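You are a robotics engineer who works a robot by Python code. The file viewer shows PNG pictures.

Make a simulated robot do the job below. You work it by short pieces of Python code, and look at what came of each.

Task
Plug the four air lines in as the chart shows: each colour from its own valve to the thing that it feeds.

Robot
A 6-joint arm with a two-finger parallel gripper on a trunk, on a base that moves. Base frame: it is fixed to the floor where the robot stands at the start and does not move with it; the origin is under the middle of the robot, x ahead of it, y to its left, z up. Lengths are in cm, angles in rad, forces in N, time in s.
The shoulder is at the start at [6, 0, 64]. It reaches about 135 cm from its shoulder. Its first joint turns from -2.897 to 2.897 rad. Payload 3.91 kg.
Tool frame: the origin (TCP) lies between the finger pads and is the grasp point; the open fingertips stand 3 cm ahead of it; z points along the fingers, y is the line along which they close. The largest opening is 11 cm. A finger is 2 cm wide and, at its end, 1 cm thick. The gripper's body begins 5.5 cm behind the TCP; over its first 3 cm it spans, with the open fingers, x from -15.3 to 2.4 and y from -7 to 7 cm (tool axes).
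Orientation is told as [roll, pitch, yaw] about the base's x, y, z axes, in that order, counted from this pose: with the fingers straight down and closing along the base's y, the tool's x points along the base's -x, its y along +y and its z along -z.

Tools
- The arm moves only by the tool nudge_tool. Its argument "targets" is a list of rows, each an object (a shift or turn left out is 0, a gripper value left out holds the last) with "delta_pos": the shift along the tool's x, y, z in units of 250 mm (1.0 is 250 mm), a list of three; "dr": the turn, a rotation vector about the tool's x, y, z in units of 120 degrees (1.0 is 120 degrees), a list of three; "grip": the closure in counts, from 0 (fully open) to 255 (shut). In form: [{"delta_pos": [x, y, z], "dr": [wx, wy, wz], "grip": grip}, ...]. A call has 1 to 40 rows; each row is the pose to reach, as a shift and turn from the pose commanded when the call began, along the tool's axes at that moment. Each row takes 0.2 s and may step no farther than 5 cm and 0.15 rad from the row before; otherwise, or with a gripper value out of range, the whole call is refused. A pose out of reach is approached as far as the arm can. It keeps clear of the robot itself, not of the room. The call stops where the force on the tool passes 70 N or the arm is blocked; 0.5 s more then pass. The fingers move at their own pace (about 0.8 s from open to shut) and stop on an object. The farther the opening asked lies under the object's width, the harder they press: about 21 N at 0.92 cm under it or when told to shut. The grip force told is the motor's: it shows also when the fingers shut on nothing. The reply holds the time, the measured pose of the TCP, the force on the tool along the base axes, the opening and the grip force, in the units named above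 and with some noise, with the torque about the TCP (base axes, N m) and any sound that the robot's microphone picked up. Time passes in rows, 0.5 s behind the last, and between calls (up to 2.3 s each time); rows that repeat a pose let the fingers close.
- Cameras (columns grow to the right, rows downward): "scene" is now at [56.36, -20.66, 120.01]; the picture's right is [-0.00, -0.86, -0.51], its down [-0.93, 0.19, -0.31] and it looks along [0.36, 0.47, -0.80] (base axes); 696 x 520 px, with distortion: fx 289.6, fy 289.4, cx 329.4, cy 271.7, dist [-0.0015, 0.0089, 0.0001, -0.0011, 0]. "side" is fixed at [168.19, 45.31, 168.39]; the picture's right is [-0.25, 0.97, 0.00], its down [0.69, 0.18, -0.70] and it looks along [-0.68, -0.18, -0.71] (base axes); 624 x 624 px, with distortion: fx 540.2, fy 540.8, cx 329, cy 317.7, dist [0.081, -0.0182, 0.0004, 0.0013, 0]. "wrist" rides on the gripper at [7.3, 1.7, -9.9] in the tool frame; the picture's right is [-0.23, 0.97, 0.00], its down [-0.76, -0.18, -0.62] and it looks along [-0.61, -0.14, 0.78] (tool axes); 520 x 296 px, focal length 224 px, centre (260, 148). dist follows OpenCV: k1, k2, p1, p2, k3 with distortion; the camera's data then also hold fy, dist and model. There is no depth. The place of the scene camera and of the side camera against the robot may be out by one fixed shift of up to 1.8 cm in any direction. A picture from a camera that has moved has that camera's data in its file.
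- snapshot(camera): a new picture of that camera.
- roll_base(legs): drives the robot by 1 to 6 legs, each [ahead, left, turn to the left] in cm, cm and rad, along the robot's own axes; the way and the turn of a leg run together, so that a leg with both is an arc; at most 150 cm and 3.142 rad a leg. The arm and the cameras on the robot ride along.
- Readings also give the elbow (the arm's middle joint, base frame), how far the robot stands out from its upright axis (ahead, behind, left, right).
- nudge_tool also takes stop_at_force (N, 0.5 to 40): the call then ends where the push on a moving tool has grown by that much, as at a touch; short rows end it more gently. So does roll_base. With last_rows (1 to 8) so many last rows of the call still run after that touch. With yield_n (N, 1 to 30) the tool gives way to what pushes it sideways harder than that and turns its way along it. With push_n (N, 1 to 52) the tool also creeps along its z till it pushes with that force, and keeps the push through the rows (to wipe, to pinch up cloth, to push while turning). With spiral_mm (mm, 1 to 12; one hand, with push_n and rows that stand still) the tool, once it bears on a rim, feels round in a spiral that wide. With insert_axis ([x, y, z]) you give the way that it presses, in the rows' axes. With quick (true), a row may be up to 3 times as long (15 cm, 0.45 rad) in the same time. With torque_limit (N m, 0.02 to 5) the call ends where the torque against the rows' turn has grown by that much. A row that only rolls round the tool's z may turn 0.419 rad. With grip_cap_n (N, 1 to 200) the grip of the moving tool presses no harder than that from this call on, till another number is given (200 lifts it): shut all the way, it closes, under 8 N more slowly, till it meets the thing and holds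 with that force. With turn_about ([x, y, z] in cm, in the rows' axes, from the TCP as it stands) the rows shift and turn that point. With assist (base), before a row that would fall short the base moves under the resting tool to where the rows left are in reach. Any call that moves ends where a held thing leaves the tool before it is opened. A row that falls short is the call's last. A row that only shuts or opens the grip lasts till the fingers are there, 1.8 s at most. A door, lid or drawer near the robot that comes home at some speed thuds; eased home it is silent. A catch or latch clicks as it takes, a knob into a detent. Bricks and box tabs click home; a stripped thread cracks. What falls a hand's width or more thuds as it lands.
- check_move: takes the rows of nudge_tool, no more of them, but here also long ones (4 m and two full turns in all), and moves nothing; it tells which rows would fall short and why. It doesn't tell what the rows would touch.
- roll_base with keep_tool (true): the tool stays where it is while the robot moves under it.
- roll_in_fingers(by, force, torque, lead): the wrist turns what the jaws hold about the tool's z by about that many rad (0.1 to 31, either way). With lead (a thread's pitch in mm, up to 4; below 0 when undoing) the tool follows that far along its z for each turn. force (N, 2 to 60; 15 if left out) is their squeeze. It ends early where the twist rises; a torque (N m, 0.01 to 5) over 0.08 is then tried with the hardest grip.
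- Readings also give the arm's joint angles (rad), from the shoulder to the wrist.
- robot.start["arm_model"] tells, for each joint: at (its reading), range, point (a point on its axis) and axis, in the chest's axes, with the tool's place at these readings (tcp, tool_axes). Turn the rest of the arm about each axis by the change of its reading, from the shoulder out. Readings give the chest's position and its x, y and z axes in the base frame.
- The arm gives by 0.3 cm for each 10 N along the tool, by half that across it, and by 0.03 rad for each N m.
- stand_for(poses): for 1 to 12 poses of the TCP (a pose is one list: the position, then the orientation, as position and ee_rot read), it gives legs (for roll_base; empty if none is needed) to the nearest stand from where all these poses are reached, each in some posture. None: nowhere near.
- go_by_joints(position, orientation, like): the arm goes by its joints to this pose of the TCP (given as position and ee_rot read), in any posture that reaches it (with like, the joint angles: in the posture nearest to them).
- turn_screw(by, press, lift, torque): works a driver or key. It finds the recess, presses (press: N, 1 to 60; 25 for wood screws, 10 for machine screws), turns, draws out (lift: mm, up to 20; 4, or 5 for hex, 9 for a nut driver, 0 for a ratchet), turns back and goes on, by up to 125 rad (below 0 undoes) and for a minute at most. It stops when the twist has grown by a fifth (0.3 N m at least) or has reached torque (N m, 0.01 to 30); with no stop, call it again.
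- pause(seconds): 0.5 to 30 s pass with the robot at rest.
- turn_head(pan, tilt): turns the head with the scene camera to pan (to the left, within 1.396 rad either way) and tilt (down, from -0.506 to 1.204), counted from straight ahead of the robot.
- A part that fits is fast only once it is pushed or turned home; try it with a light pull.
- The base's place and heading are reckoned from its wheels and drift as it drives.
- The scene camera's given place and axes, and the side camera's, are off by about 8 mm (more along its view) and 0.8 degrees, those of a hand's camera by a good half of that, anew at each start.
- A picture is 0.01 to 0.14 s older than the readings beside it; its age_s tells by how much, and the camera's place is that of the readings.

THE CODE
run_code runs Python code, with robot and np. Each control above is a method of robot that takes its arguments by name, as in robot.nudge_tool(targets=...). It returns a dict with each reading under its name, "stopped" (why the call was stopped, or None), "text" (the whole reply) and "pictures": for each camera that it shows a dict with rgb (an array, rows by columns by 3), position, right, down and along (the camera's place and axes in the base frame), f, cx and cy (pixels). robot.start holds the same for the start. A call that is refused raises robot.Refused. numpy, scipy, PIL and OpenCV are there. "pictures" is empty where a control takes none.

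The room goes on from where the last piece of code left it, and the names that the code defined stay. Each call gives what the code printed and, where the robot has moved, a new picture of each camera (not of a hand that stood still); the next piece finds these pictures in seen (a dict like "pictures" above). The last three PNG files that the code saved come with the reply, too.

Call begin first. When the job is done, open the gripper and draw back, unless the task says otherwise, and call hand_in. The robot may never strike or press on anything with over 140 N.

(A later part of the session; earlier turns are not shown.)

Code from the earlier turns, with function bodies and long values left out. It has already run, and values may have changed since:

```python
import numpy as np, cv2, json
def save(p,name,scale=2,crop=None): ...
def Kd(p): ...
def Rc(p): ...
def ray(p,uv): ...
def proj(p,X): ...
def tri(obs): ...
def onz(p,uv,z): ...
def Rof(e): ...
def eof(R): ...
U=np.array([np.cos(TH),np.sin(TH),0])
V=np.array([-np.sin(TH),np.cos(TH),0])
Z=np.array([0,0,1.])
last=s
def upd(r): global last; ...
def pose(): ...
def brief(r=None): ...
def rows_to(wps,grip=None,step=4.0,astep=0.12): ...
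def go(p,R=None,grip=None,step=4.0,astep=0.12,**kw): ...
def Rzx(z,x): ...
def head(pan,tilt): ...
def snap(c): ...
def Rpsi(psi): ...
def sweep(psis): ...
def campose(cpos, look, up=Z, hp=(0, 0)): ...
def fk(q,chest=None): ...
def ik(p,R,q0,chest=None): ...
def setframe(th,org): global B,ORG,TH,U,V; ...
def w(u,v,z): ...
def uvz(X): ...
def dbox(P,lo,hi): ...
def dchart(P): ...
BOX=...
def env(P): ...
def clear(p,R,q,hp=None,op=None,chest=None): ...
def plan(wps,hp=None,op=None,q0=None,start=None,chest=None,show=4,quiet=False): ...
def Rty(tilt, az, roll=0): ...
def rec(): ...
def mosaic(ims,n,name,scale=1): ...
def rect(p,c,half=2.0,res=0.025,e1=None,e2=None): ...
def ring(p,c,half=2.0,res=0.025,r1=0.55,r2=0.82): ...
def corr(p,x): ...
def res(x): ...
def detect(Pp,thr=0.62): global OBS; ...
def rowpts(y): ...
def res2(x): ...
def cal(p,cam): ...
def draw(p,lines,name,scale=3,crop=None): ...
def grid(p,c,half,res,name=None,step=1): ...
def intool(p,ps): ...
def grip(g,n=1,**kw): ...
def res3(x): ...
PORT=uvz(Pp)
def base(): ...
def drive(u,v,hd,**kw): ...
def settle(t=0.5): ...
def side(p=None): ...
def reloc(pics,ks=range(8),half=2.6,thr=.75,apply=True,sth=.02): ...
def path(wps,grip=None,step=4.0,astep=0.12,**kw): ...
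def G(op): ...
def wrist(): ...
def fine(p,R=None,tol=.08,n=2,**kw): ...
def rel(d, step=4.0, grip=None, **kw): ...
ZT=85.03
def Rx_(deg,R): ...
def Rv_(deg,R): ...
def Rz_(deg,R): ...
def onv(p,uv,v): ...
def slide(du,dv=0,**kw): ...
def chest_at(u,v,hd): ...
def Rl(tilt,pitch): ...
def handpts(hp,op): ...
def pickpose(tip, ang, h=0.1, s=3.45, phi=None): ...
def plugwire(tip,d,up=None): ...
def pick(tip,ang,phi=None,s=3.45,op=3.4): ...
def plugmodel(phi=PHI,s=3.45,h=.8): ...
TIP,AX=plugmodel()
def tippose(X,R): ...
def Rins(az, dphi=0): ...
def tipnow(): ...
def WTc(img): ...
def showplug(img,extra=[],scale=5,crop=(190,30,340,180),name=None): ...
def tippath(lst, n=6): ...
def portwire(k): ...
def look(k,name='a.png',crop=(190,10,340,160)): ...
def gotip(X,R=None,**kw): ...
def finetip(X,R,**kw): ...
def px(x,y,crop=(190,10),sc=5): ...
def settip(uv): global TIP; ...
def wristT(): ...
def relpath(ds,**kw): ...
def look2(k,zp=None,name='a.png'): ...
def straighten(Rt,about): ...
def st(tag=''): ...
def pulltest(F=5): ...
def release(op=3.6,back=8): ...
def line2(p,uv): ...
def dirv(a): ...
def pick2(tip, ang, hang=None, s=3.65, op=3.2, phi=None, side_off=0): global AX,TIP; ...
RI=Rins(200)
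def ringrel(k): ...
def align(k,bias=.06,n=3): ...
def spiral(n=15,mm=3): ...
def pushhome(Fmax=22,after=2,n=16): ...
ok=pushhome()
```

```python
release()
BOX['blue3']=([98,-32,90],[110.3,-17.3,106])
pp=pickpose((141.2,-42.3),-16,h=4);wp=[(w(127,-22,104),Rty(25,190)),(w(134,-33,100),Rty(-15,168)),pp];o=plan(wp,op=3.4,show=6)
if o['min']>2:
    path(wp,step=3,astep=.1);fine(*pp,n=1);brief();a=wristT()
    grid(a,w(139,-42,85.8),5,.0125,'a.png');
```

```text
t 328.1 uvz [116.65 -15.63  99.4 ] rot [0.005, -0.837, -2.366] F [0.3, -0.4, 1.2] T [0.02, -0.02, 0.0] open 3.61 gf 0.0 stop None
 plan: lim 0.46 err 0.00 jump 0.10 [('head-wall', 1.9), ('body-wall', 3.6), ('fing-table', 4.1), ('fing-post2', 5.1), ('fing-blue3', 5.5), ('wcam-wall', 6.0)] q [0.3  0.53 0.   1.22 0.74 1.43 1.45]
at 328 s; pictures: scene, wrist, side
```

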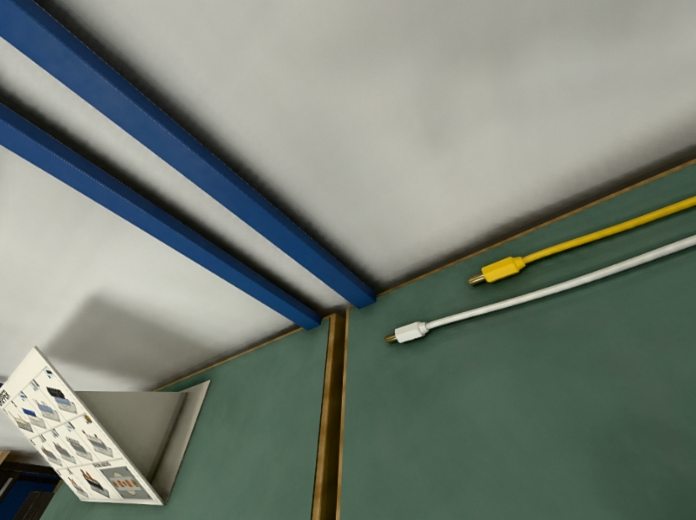

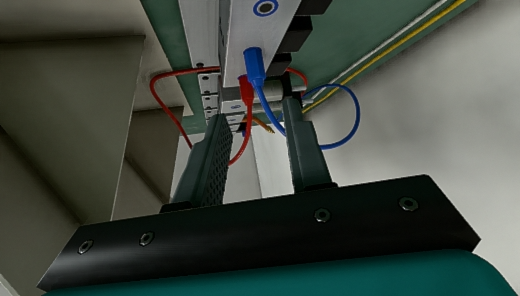

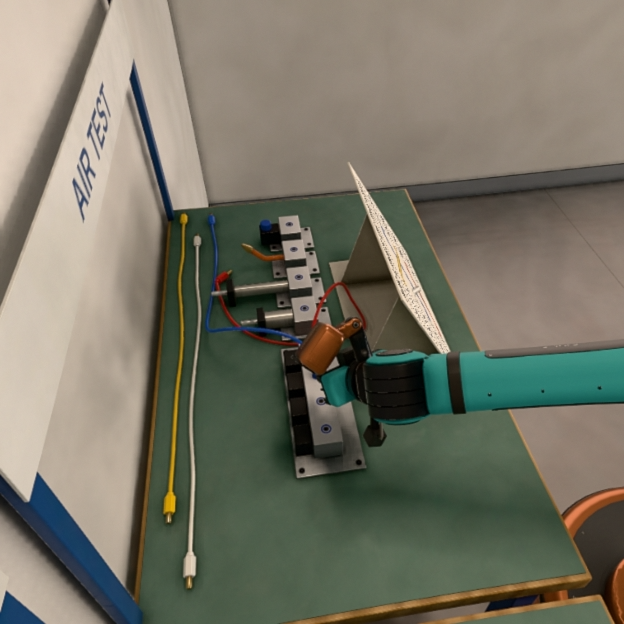

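```python
pp=pickpose((141.0,-42.6),-20,h=4);wp=[(w(127,-22,104),Rty(25,190)),(w(134,-33,100),Rty(-15,165)),pp];o=plan(wp,op=3.4,show=6)
if o['min']>2:
    path(wp,step=3,astep=.1);fine(*pp,n=1);brief();a=wristT()
    grid(a,w(139,-42,85.8),5,.0125,'a.png');
```

```text
plan: lim 0.48 err 0.00 jump 0.10 [('head-wall', 2.8), ('body-wall', 4.0), ('fing-table', 4.1), ('fing-post2', 5.3), ('fing-blue3', 5.5), ('fing-wall', 6.2)] q [0.3  0.51 0.   1.25 0.75 1.37 1.5 ]
t 334.7 uvz [136.41 -40.91  91.88] rot [-0.004, 0.735, -3.057] F [1.5, 0.4, -0.6] T [-0.01, 0.02, -0.02] open 3.61 gf 0.1 stop None
at 335 s; pictures: scene, wrist, side, a.png
```

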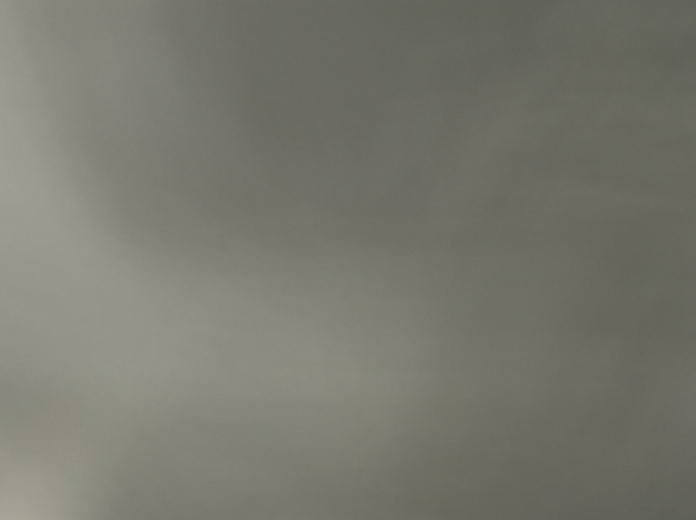

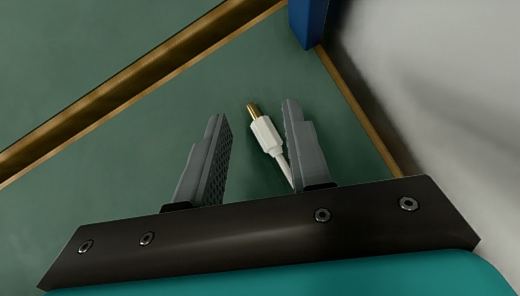

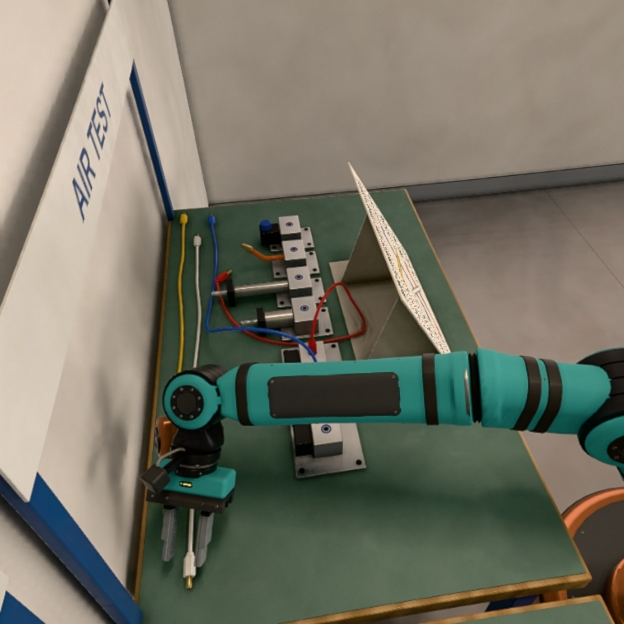

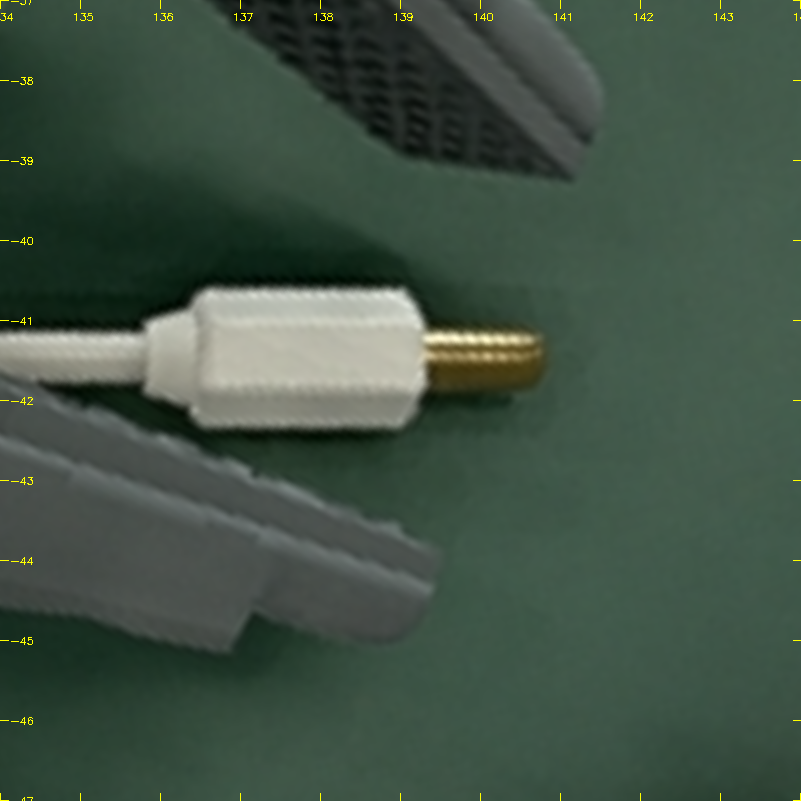

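```python
def tippix(img):
    # end of the brass stem in the wrist picture (pixel of the tip's centre)
    im=cv2.resize(np.ascontiguousarray(img['rgb'][55:110,230:275]),None,fx=6,fy=6,interpolation=cv2.INTER_CUBIC).astype(float)
    m=((im[...,0]-im[...,2])>.28*im[...,0]+4)&(im[...,0]>im[...,1]*.98)&(im[...,1]>.55*im[...,0])
    n,lab,stt,cen=cv2.connectedComponentsWithStats(cv2.morphologyEx(m.astype(np.uint8),cv2.MORPH_CLOSE,np.ones((9,9),np.uint8)))
    if n<2: return None
    i=1+np.argmax(stt[1:,4]);ys,xs=np.nonzero(lab==i);d=np.array([-.17,-.985]);t=xs*d[0]+ys*d[1];e=np.array([.985,-.17]);s_=xs*e[0]+ys*e[1]
    t1=np.percentile(t,99.3);sel=(t>t1-60)&(t<t1-18);sm=(np.percentile(s_[sel],2)+np.percentile(s_[sel],98))/2
    p=(t1-10)*d+sm*e;return np.array([230,55])+(p+.5)/6-.5
def closesoft():
    ims=[]
    grip(255,3,grip_cap_n=8);settle(1);brief();a=snap('wrist');ims.append(showplug(a));print('tip px',tippix(a))
    return ims
def firm():
    ims=[]
    rel(1*Z,step=.25);brief();ims.append(showplug(snap('wrist')))
    if last['opening']>1.2:
        grip(255,3,grip_cap_n=200);settle(1.5);brief();a=snap('wrist');ims.append(showplug(a));print('tip px',tippix(a))
    return ims
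a0,ps0=pick2((140.8,-41.5),0,hang=-20,op=3.3,s=3.25)
mosaic([showplug(a0)]+closesoft(),2,'a.png')
```

```text
t 340.4 uvz [136.3  -41.05  87.88] rot [0.001, 0.739, -3.061] F [-0.4, -0.9, 1.0] T [0.0, -0.01, 0.03] open 3.3 gf 0.0 stop stopped in row 7: the force on the tool changed by as much as was asked; the commanded pose now lies on the row's line, as far along as the tool got
corner over bench -0.04
t 342.8 uvz [136.29 -41.05  87.89] rot [-0.001, 0.737, -3.061] F [-0.7, -1.4, 2.3] T [-0.05, -0.04, -0.01] open 1.66 gf 6.7 stop None
tip px [248.54339671  81.65806106]
at 343 s; pictures: scene, wrist, side, a.png
```

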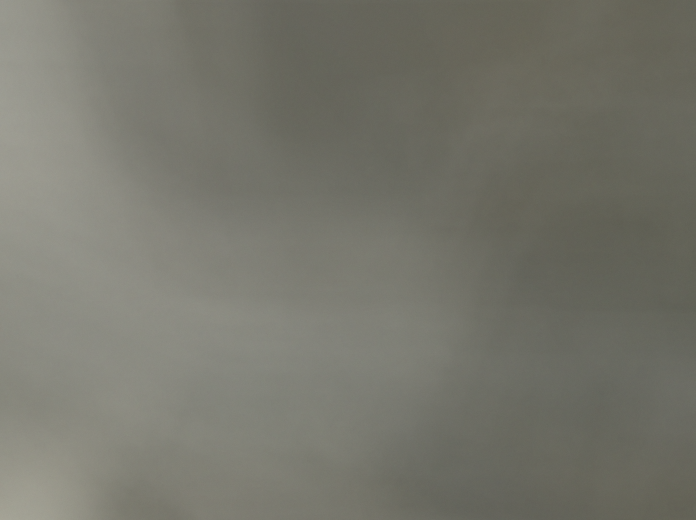

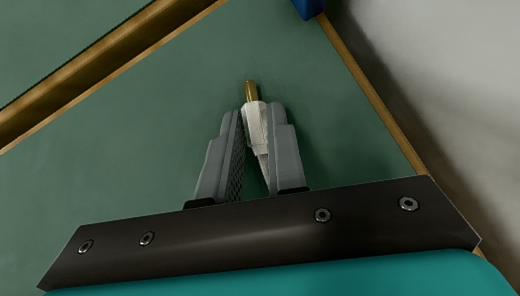

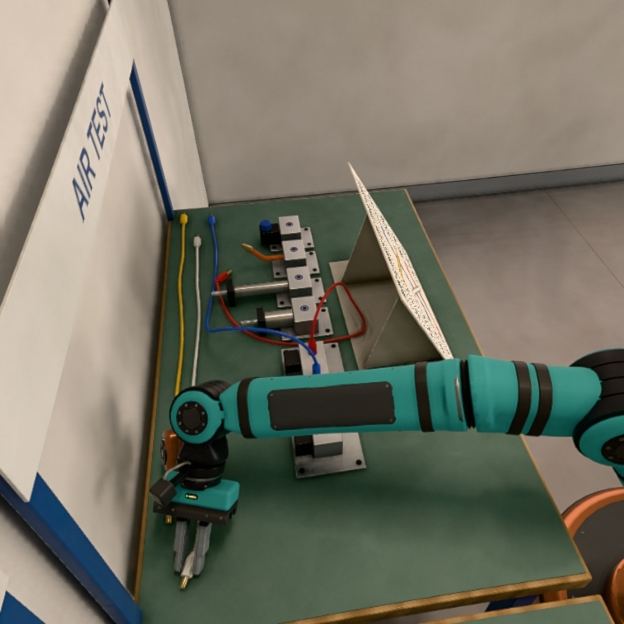

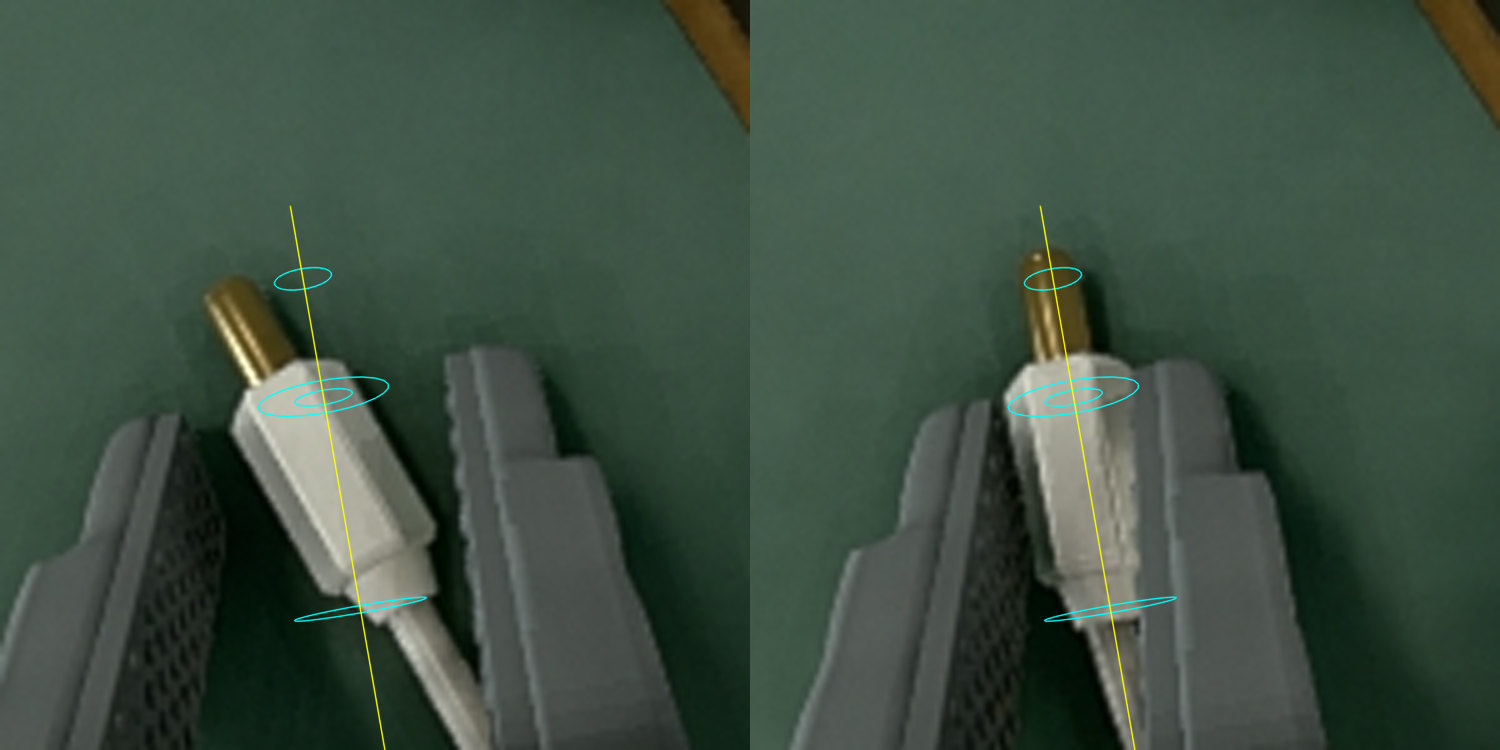

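```python
ims=firm()
if last['opening']>1.2:
    for d in(1.5*Z+1.5*V,2*Z+6*V-3*U):
        rel(d,step=.7);brief();a=snap('wrist');ims.append(showplug(a));print(tippix(a))
        if last['opening']<1.2:break
mosaic(ims,4,'a.png',.52)
```

```text
t 344.0 uvz [136.4  -41.05  88.97] rot [-0.004, 0.735, -3.063] F [0.9, -0.4, -0.6] T [0.02, -0.01, 0.01] open 1.67 gf 7.2 stop None
t 346.3 uvz [136.43 -41.06  88.99] rot [-0.006, 0.735, -3.065] F [0.3, 0.4, -0.3] T [0.03, 0.02, 0.02] open 1.59 gf 21.4 stop None
tip px [248.64938266  81.69525939]
t 347.6 uvz [136.38 -39.37  90.46] rot [-0.004, 0.735, -3.065] F [-0.2, 0.4, -0.3] T [-0.02, -0.01, 0.02] open 1.59 gf 20.9 stop None
[248.46438374  81.56943712]
t 350.3 uvz [133.47 -33.47  92.51] rot [-0.005, 0.738, -3.064] F [0.0, 0.6, -1.0] T [-0.03, 0.0, -0.03] open 1.59 gf 20.7 stop None
[248.58153319  81.43500543]
at 350 s; pictures: scene, wrist, side, a.png
```

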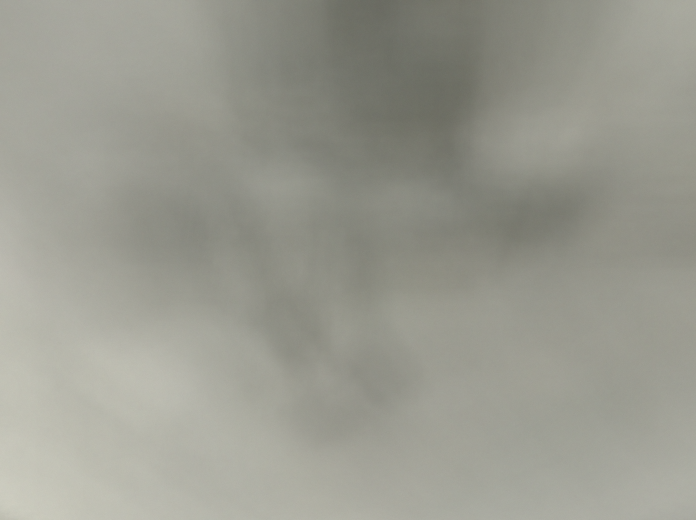

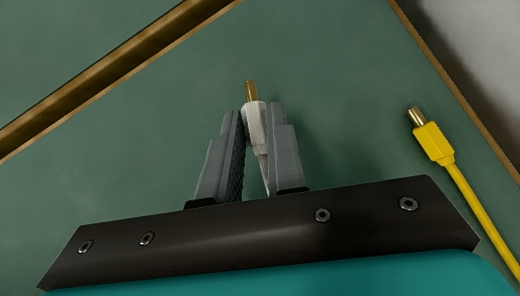

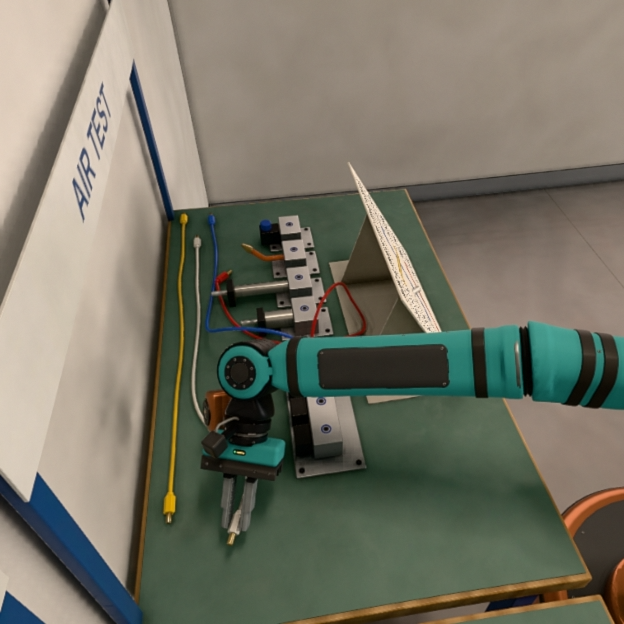

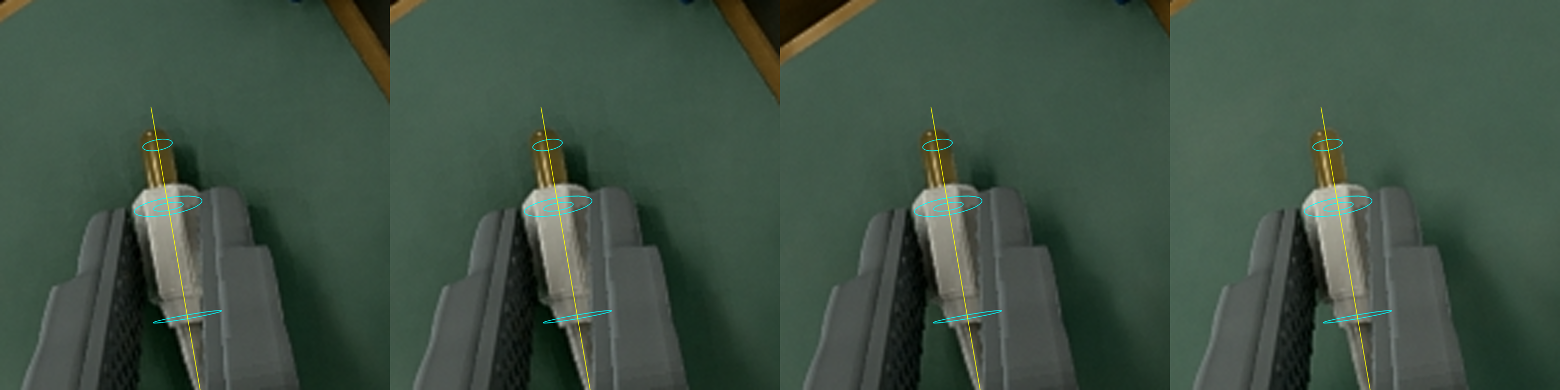

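```python
settip(np.array([248.9,81.6]))
PORT[4:,0]=103.45+5.82*np.arange(4);PORT[4:,1]=-18.35
RI=Rins(208)
wp=tippath([(w(133,-32,97),Rty(-10,185)),(w(125,-27,97),Rins(210)),(w(117,-19.8,94),RI),(w(*PORT[6])+.9*Z,RI)])
o=plan(wp,show=6);plan([tippose(w(*PORT[6])-1.65*Z,RI)],start=o['end'],q0=o['q'],show=8)
if o['min']>1.5:
    path(wp,step=1.5,astep=.07);finetip(w(*PORT[6])+.9*Z,RI,n=1);brief()
    print(tippix(snap('wrist')));ringrel(6);a=look2(6)
```

```text
tip shift [ 0.26 -0.04] [1.97 0.01 4.59]
 plan: lim 0.37 err 0.00 jump 0.11 [('fing-valves', 2.9), ('fing-blue3', 3.5), ('head-blue3', 4.1), ('fore-blue3', 5.1), ('body-blue3', 5.6), ('fing-table', 5.6)] q [ 0.31  0.05  0.    1.85 -0.86  0.78  1.29]
 plan: lim 0.68 err 0.00 jump 0.05 [('fing-valves', 0.3), ('fing-blue3', 3.5), ('fing-table', 5.3), ('body-valves', 5.5), ('wcam-valves', 5.5), ('mount-blue3', 7.1), ('wcam-table', 7.3), ('head-blue3', 7.7)] q [ 0.31  0.06  0.    1.89 -0.9   0.76  1.35]
t 360.9 uvz [116.98 -17.23  95.53] rot [0.009, -0.836, -2.229] F [-0.3, -0.1, -0.2] T [0.01, 0.0, 0.02] open 1.62 gf 20.4 stop None
[248.77531502  81.70834801]
ring [115.16 -18.17  90.12] score 0.91 ring-tip [ 0.01  0.08 -0.87]
tip [115.16 -18.25  90.99] axis [ 0.004 -0.004 -1.   ]
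at 361 s; pictures: scene, wrist, side, a.png
```

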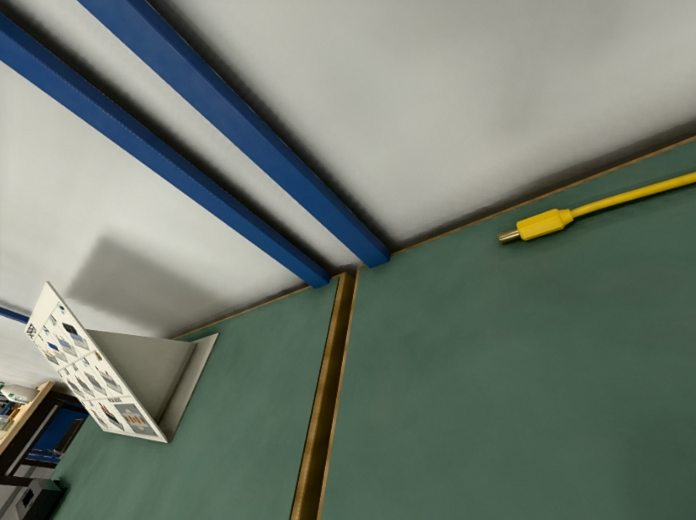

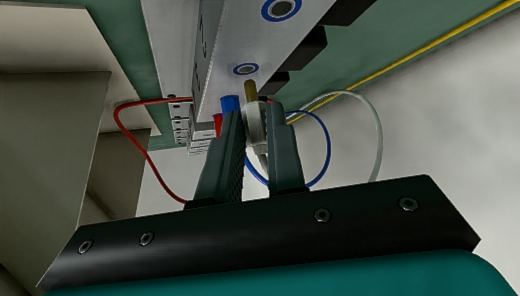

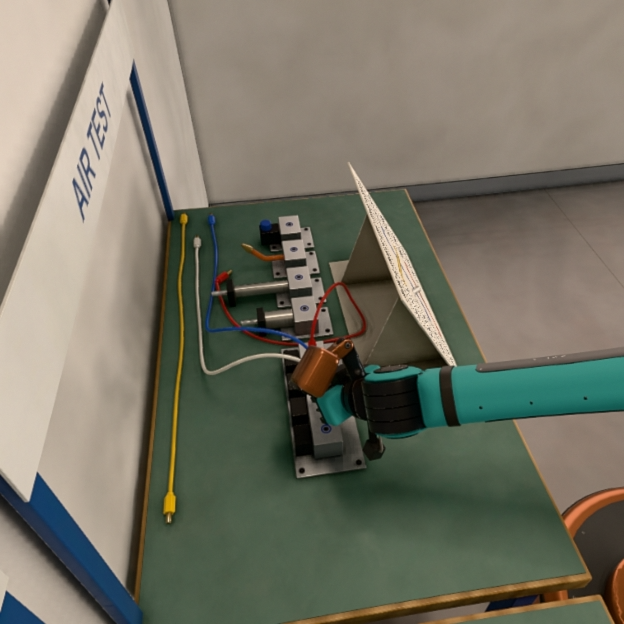

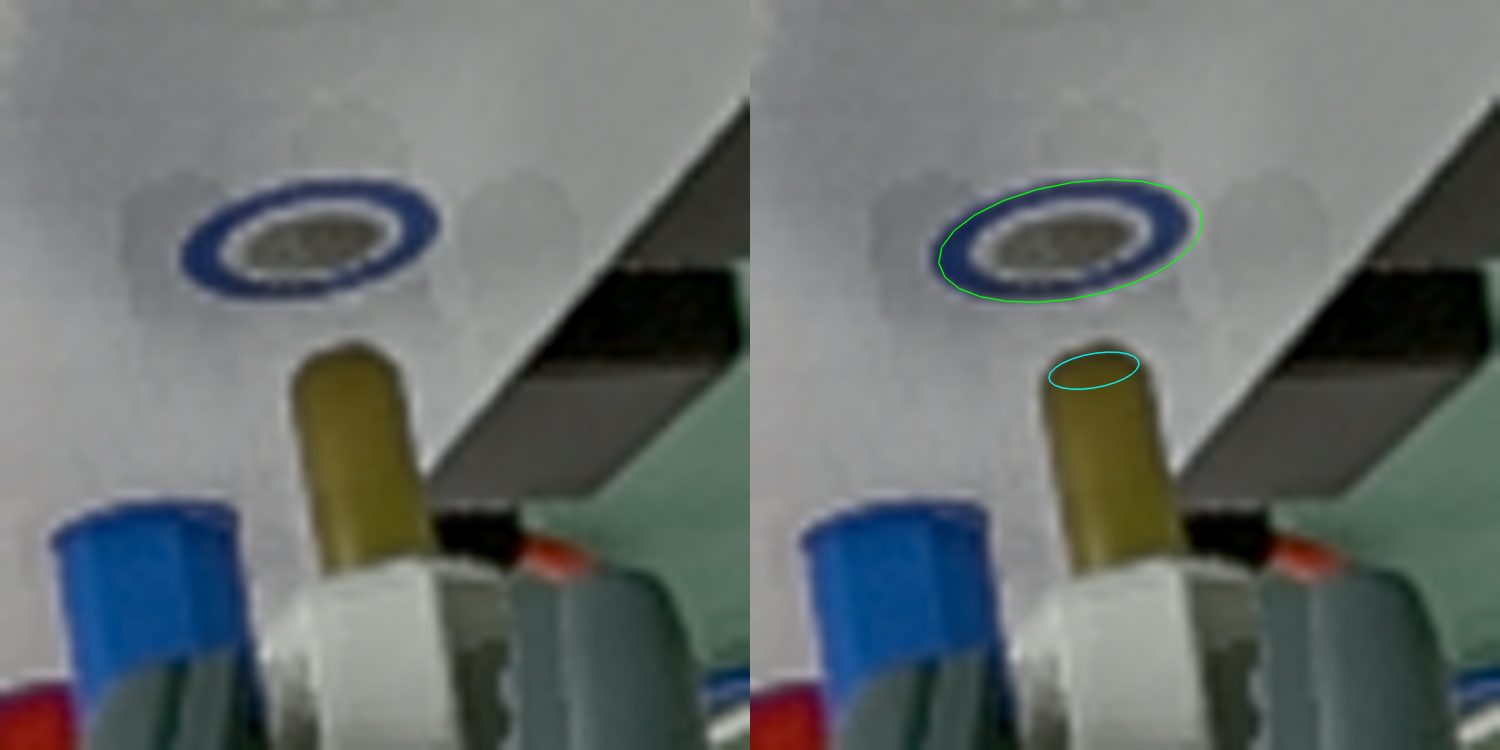

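```python
def insert(k):
    if not align(k): return False
    rel(-2.3*Z,step=.1,stop_at_force=3);st('down');look2(k,name='a.png')
    if tipnow()[0][2]>PORT[k][2]-.9: spiral(13,3)
    if tipnow()[0][2]>PORT[k][2]-.8: look2(k,name='b.png');print('not in');return False
    straighten(RI,TIP-1.0*AX);settle();st('straight')
    ok=pushhome();look2(k,name='b.png')
    return ok and pulltest(4)
settip(np.array([249.2,81.2]))
ok=insert(6);print(ok)
```

```text
tip shift [0.02 0.02] [1.98 0.04 4.61]
ring [115.16 -18.17  90.12] score 0.91 ring-tip [-0.    0.1  -0.85]
ring [115.16 -18.17  90.12] score 0.92 ring-tip [-0.    0.1  -0.85]
ring [115.12 -18.27  90.12] score 0.92 ring-tip [ 0.11  0.08 -0.86]
down tip [115.05 -18.33  89.95] ax [ 0.005 -0.005 -1.   ] F [0.4 0.1 0. ] T [ 0.01 -0.04  0.01] op 1.62 [] stopped in row 13: the force on the tool
tip [115.05 -18.33  89.95] axis [ 0.005 -0.005 -1.   ]
spiral tip [115.02 -18.42  88.95] ax [-0.028 -0.011 -1.   ] F [ 1.  -0.9  5.7] T [ 0.04 -0.03 -0.01] op 1.62 [] stopped in row 3: it sank and bears agai
['the tool went since the first touch: [0.14, 0.05, -0.74]', 'stopped in row 3: it sank and bears again, or is held from two sides; the commanded pose is now the measured one']
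straight tip [114.95 -18.3   88.94] ax [-0.003 -0.001 -1.   ] F [1.  2.2 1.7] T [ 0.09 -0.02 -0.03] op 1.62 [] 
push tip [114.95 -18.3   88.94] ax [-0.006 -0.003 -1.   ] F [-1.2  2.3  4.3] T [ 0.08  0.14 -0.06] op 1.62 [] 
push tip [114.95 -18.3   88.95] ax [-0.011 -0.004 -1.   ] F [-1.6  2.4  6.3] T [ 0.02  0.2  -0.07] op 1.62 [] 
push tip [115.01 -18.43  88.95] ax [-0.014 -0.007 -1.   ] F [-2.8  2.9 11.1] T [ 0.02  0.33 -0.08] op 1.62 [] 
push tip [114.99 -18.44  88.94] ax [-0.019 -0.009 -1.   ] F [-2.9  2.3 13. ] T [-0.03  0.35 -0.04] op 1.62 [] 
push SNAP tip [115.02 -18.35  88.47] ax [-0.012 -0.008 -1.   ] F [-0.1  0.9 10.9] T [-0.02  0.2  -0.04] op 1.62 [] 
push tip [115.03 -18.35  88.47] ax [-0.011 -0.009 -1.   ] F [ 0.1  0.6 11.1] T [-0.09  0.18 -0.02] op 1.62 [] 
push tip [115.01 -18.36  88.47] ax [-0.018 -0.014 -1.   ] F [-3.2 -0.5 17. ] T [-0.13  0.38 -0.03] op 1.62 [] 
tip [115.01 -18.36  88.47] axis [-0.018 -0.014 -1.   ]
pulled tip [115.02 -18.35  88.47] ax [ 0.003 -0.003 -1.   ] F [ 1.9 -0.2 -7.6] T [ 0.09 -0.22  0.02] op 1.62 [] 
eased tip [115.03 -18.31  88.57] ax [-0.004 -0.007 -1.   ] F [ 0.5 -2.1  2.2] T [-0.09  0.01  0.05] op 1.62 [] 
True
at 386 s; pictures: scene, wrist, side, a.png, b.png
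```

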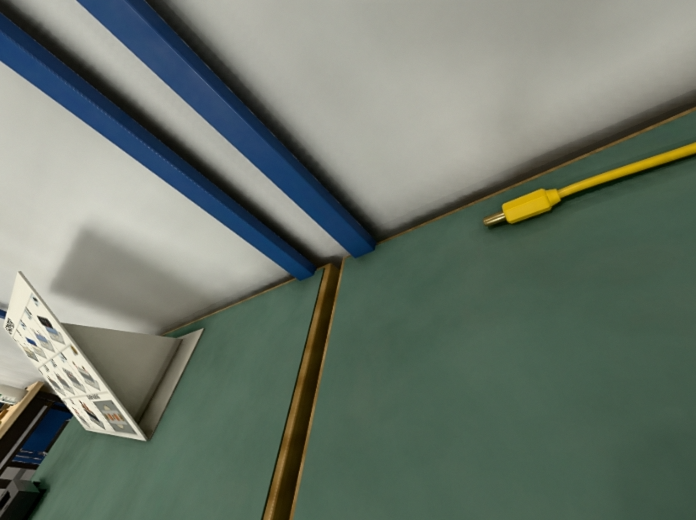

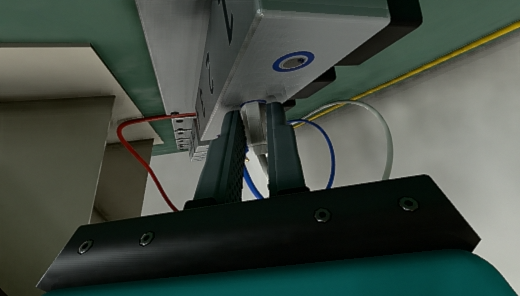

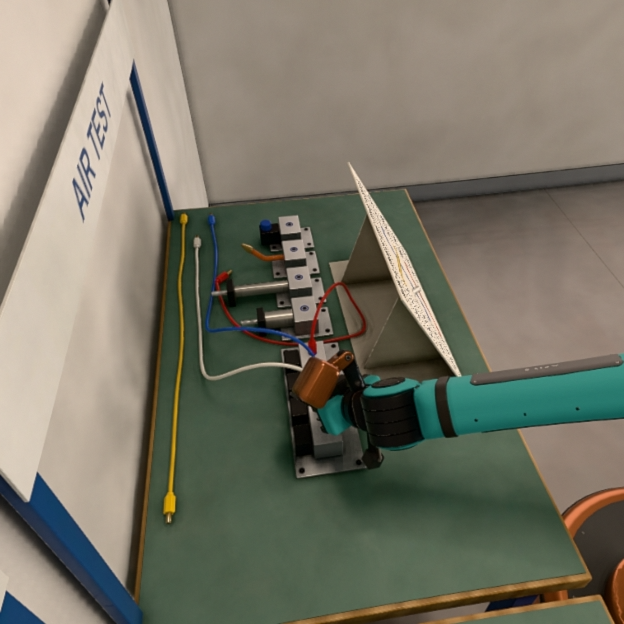

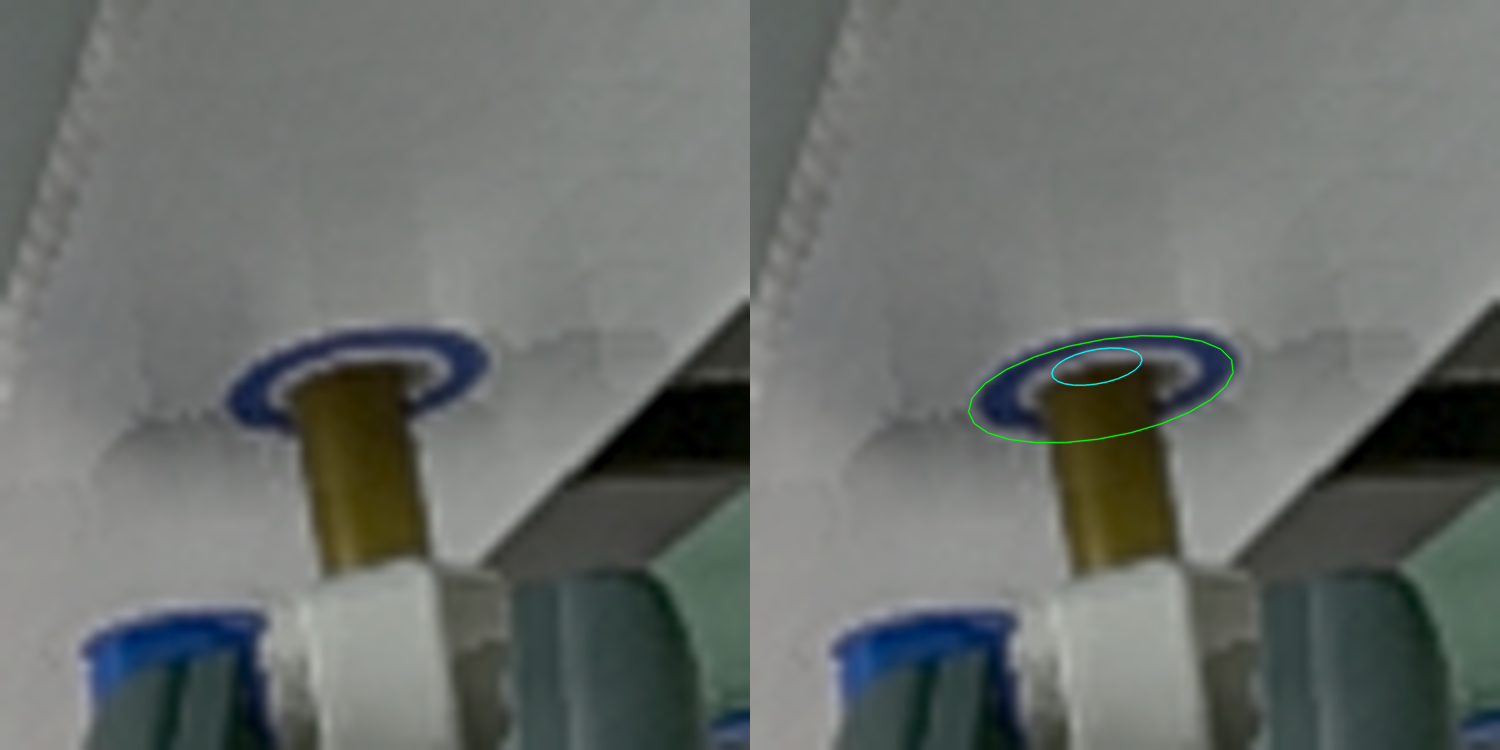

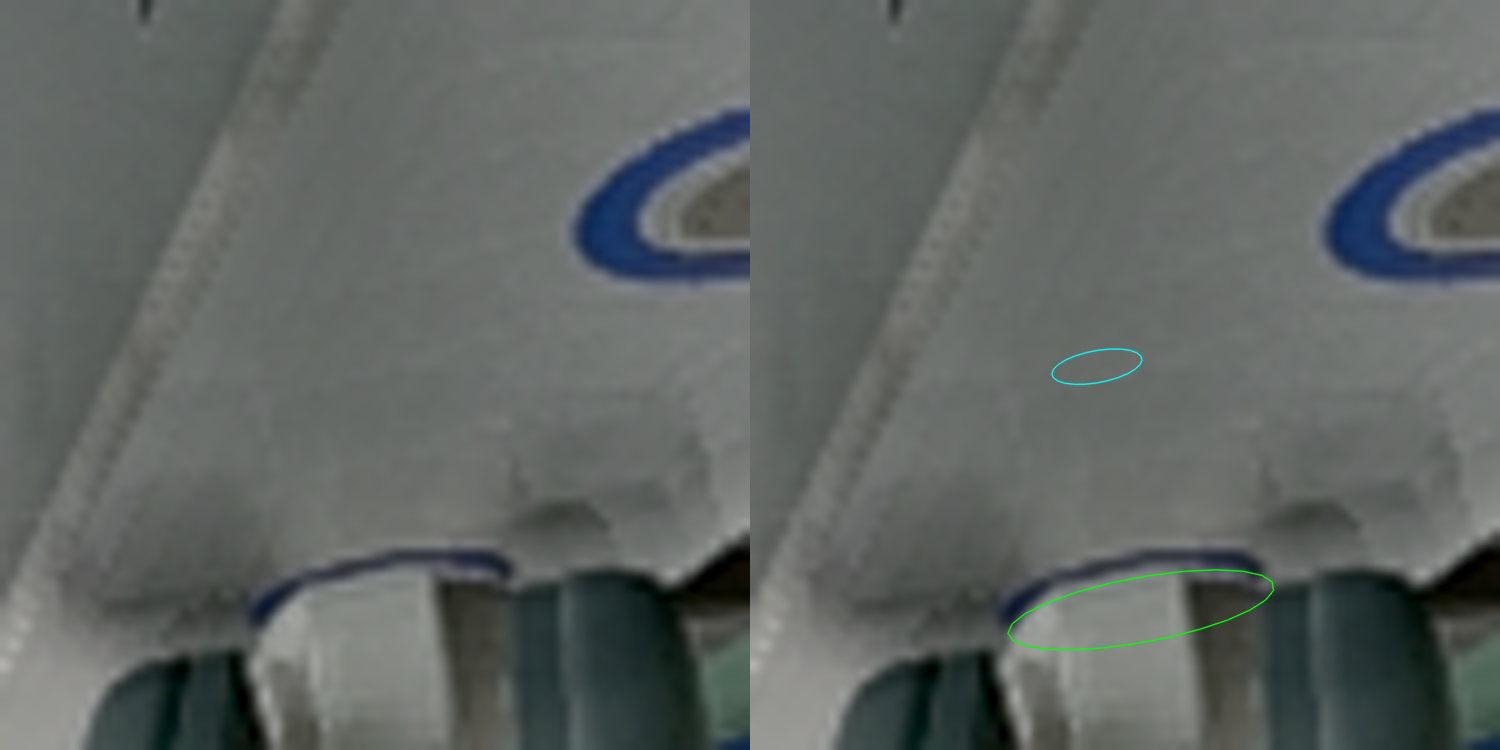

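```python
release()
BOX['white2']=([104,-42,85],[109,-30,104]);BOX['white2b']=([106,-30,96],[116,-17.3,106]);BOX['white2c']=([113,-19.4,90],[116,-17.3,104])
save(snap('side'),'a.png',3,(140,180,420,620))
for phi in(42,30):
  for yaw in(-30,-35,-40):
    C=np.array([127.5,-45.]);pp=pickpose(C+3.25*dirv(yaw),yaw,s=3.25,phi=phi)
    q=ik(*pp,[0.3,0.51,0,1.25,.75,1.37,1.5])[0];print(phi,yaw,end='');plan([pp],start=pp,q0=q,op=4,show=6)
```

```text
t 388.4 uvz [122.19 -14.44  99.35] rot [0.006, -0.846, -2.232] F [0.0, -0.1, -0.6] T [0.01, -0.01, -0.02] open 3.59 gf 0.1 stop None
42 -30 plan: lim 0.70 err 0.01 jump 0.00 [('fore-white2b', -4.7), ('head-white2', -1.1), ('fore-white2', -0.5), ('fore-white2c', -0.2), ('fore-blue3', -0.1), ('body-white2', 0.0)] q [0.4  0.6  0.   1.18 0.75 1.31 1.55]
42 -35 plan: lim 0.77 err 0.01 jump 0.00 [('fore-white2b', -4.1), ('head-white2', -0.6), ('fore-white2c', -0.3), ('fing-table', 0.2), ('fore-white2', 0.2), ('fore-blue3', 0.3)] q [0.39 0.58 0.   1.22 0.76 1.23 1.6 ]
42 -40 plan: lim 0.84 err 0.01 jump 0.00 [('fore-white2b', -3.7), ('body-white2b', -0.1), ('fore-white2c', 0.0), ('head-white2', 0.0), ('fing-table', 0.2), ('fore-blue3', 0.6)] q [0.39 0.55 0.   1.26 0.76 1.16 1.66]
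30 -30 plan: lim 0.67 err 0.01 jump 0.00 [('fore-white2b', -0.9), ('fing-table', 0.2), ('head-white2', 0.7), ('head-wall', 0.7), ('body-wall', 0.9), ('wcam-wall', 1.4)] q [0.35 0.61 0.   1.11 0.53 1.34 1.67]
30 -35 plan: lim 0.73 err 0.02 jump 0.00 [('fore-white2b', -0.7), ('fing-table', 0.2), ('head-white2', 1.1), ('wcam-wall', 1.4), ('body-wall', 1.4), ('head-wall', 1.8)] q [0.35 0.59 0.   1.14 0.52 1.28 1.74]
30 -40 plan: lim 0.78 err 0.00 jump 0.00 [('fore-white2b', -0.4), ('fing-table', 0.2), ('wcam-wall', 1.4), ('head-white2', 1.7), ('body-wall', 2.0), ('fing-wall', 2.3)] q [0.35 0.58 0.   1.17 0.52 1.22 1.82]
at 388 s; pictures: scene, wrist, side, a.png
```

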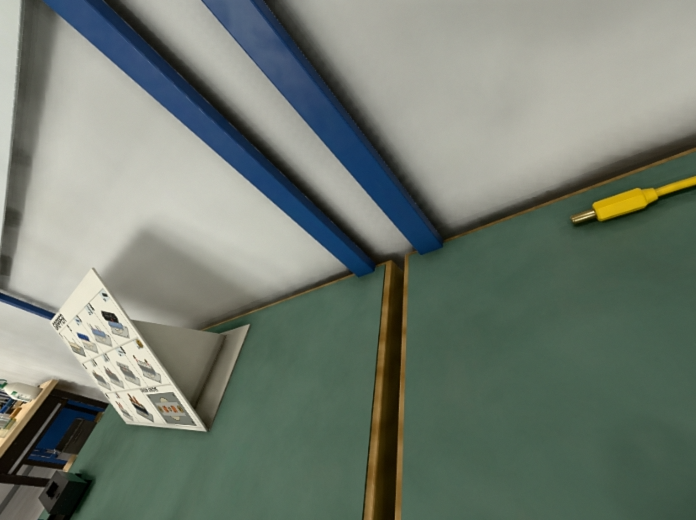

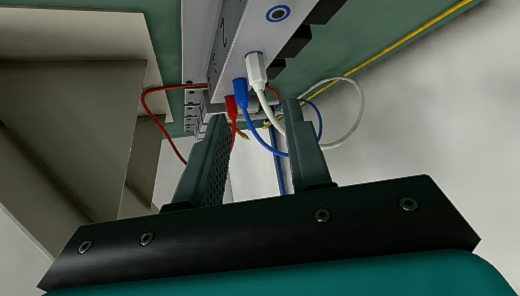

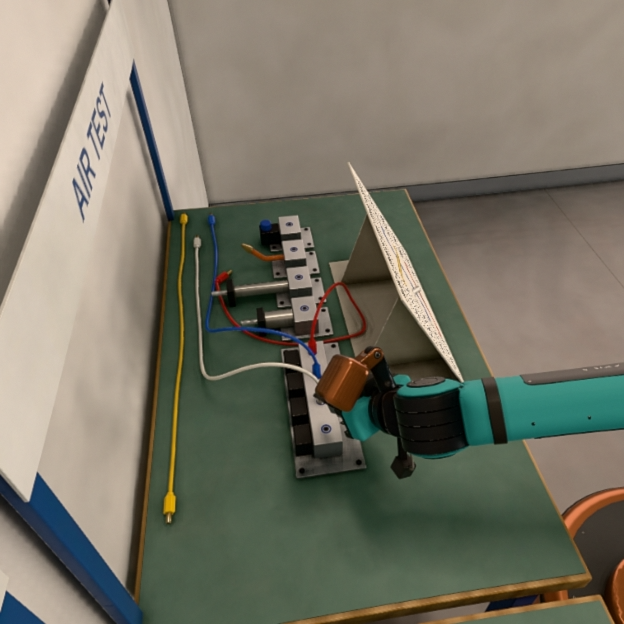

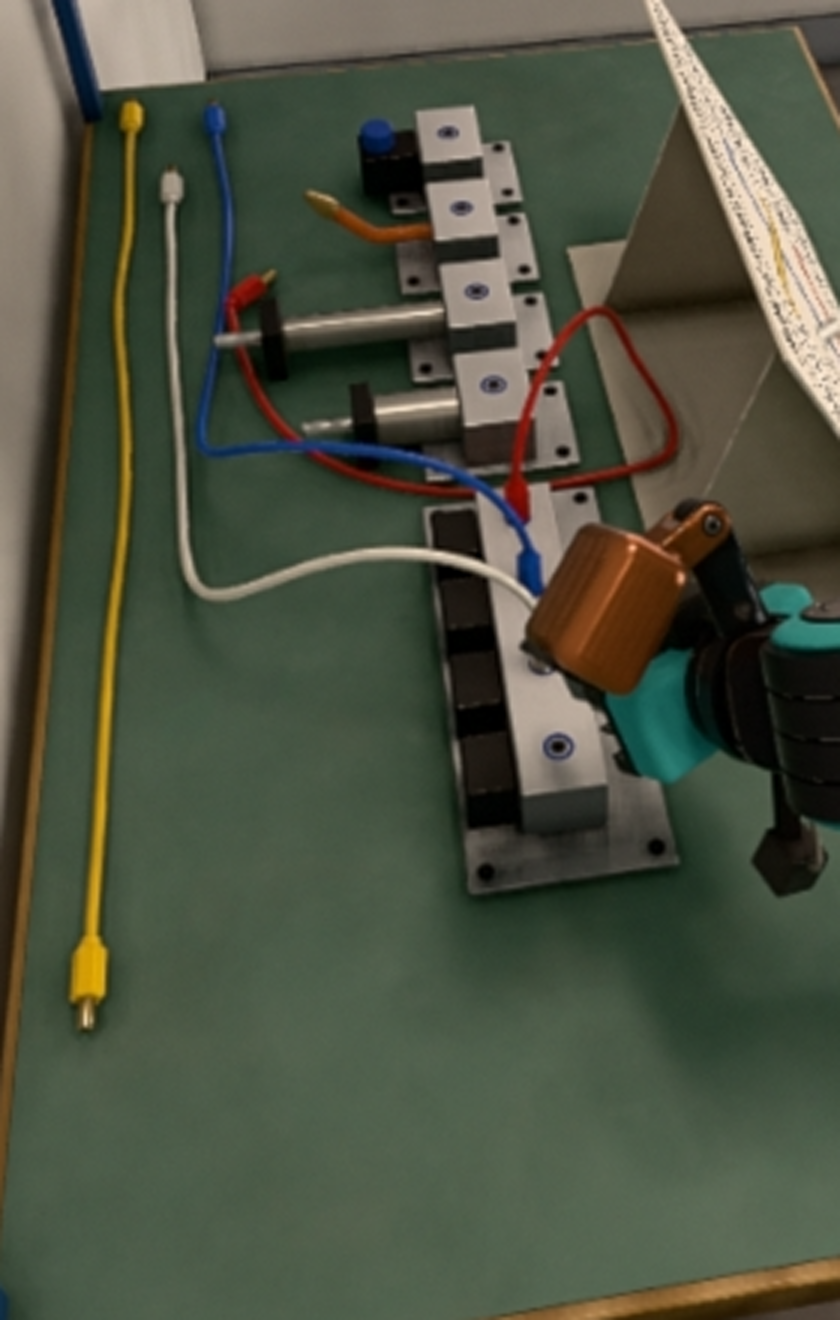

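```python
def stagepose(C,az,phi,h=.1):
    R=Rty(-phi,az);return w(C[0],C[1],ZT+h)-R@np.array([-1,0,3.]),R
C=np.array([128.2,-44.9])
pp=stagepose(C,35,40,h=4)
wp=[(w(130,-16,106),Rty(20,215)),(w(134,-22,108),Rty(0,270)),(w(134,-28,106),Rty(0,0)),(w(131,-36,98),Rty(-35,35)),pp]
o=plan(wp,op=4,show=7);o2=plan([stagepose(C,35,40)],start=o['end'],q0=o['q'],op=4,show=7)
plan([stagepose((130,-40),30,40,1),stagepose((139,-33),15,40,1)],start=o2['end'],q0=o2['q'],op=2,show=7)
print(robot.check_move(targets=rows_to(wp[:3],step=5,astep=.15))['text'])
```

```text
plan: lim 0.38 err 0.00 jump 0.13 [('body-wall', 2.4), ('fing-wall', 2.5), ('body-post2', 3.2), ('fing-table', 4.1), ('fore-post2', 4.9), ('fing-white2b', 5.2), ('fing-white2c', 5.2)] q [ 0.12  0.47  0.    1.31 -0.64  0.97 -2.  ]
 plan: lim 1.03 err 0.00 jump 0.03 [('fing-table', 0.2), ('body-wall', 2.4), ('fing-wall', 2.5), ('head-table', 2.9), ('body-post2', 3.2), ('mount-table', 4.1), ('fore-post2', 4.9)] q [ 0.12  0.48  0.    1.37 -0.67  0.92 -1.95]
 plan: lim 0.81 err 0.00 jump 0.09 [('fing-table', 0.7), ('head-table', 3.3), ('body-post2', 3.8), ('body-wall', 4.5), ('mount-table', 4.5), ('fing-wall', 5.7), ('fore-post2', 6.6)] q [-0.04  0.35  0.    1.55 -0.74  1.2  -1.49]
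every row is in reach
at 388 s; pictures: scene, wrist, side
```

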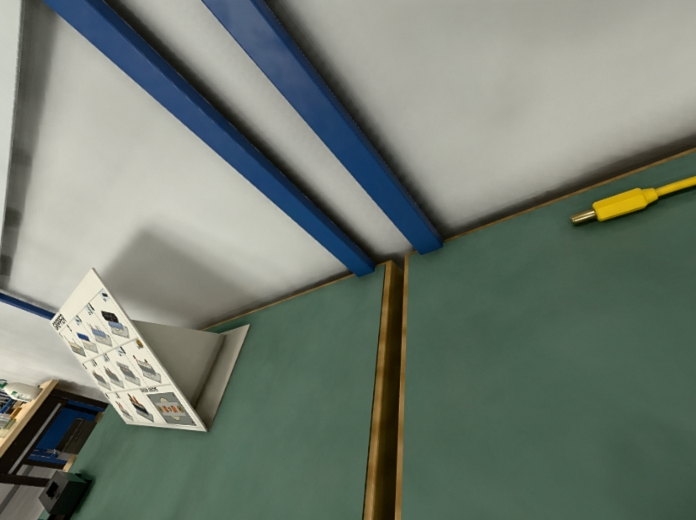

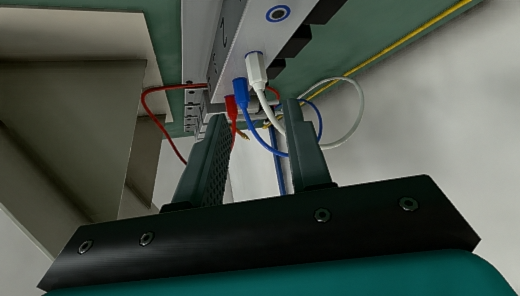

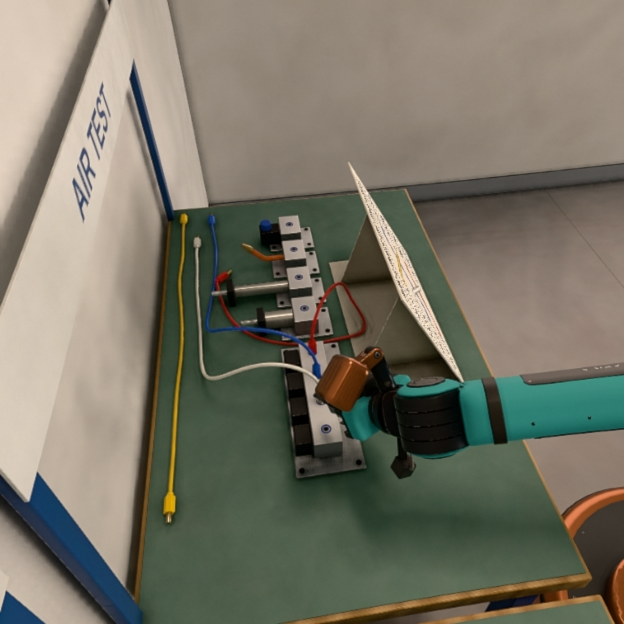

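```python
r=path(wp[:3],step=3,grip=G(4));brief()
if not r['stopped']:
    print(robot.check_move(targets=rows_to(wp[3:]))['text'])
    r=path(wp[3:4],step=2.5,astep=.1);brief()
    if not r['stopped']: go(*pp,step=1.5,astep=.05,stop_at_force=6);settle();brief()
a=wristT();grid(a,w(128,-45,85.8),5,.0125,'a.png');
```

```text
t 394.6 uvz [133.81 -28.12 105.9 ] rot [0.007, -0.008, 0.428] F [-0.4, 0.3, 0.1] T [-0.01, 0.0, -0.01] open 3.99 gf 0.0 stop None
every row is in reach
t 396.9 uvz [131.   -35.99  98.07] rot [0.0, 0.62, 1.038] F [0.1, -0.1, 0.6] T [0.0, 0.02, 0.01] open 3.99 gf 0.2 stop None
t 402.1 uvz [129.2  -44.11  91.84] rot [-0.002, 0.697, 1.035] F [-0.3, -0.5, 0.5] T [-0.05, -0.02, 0.02] open 3.99 gf 0.1 stop None
at 402 s; pictures: scene, wrist, side, a.png
```

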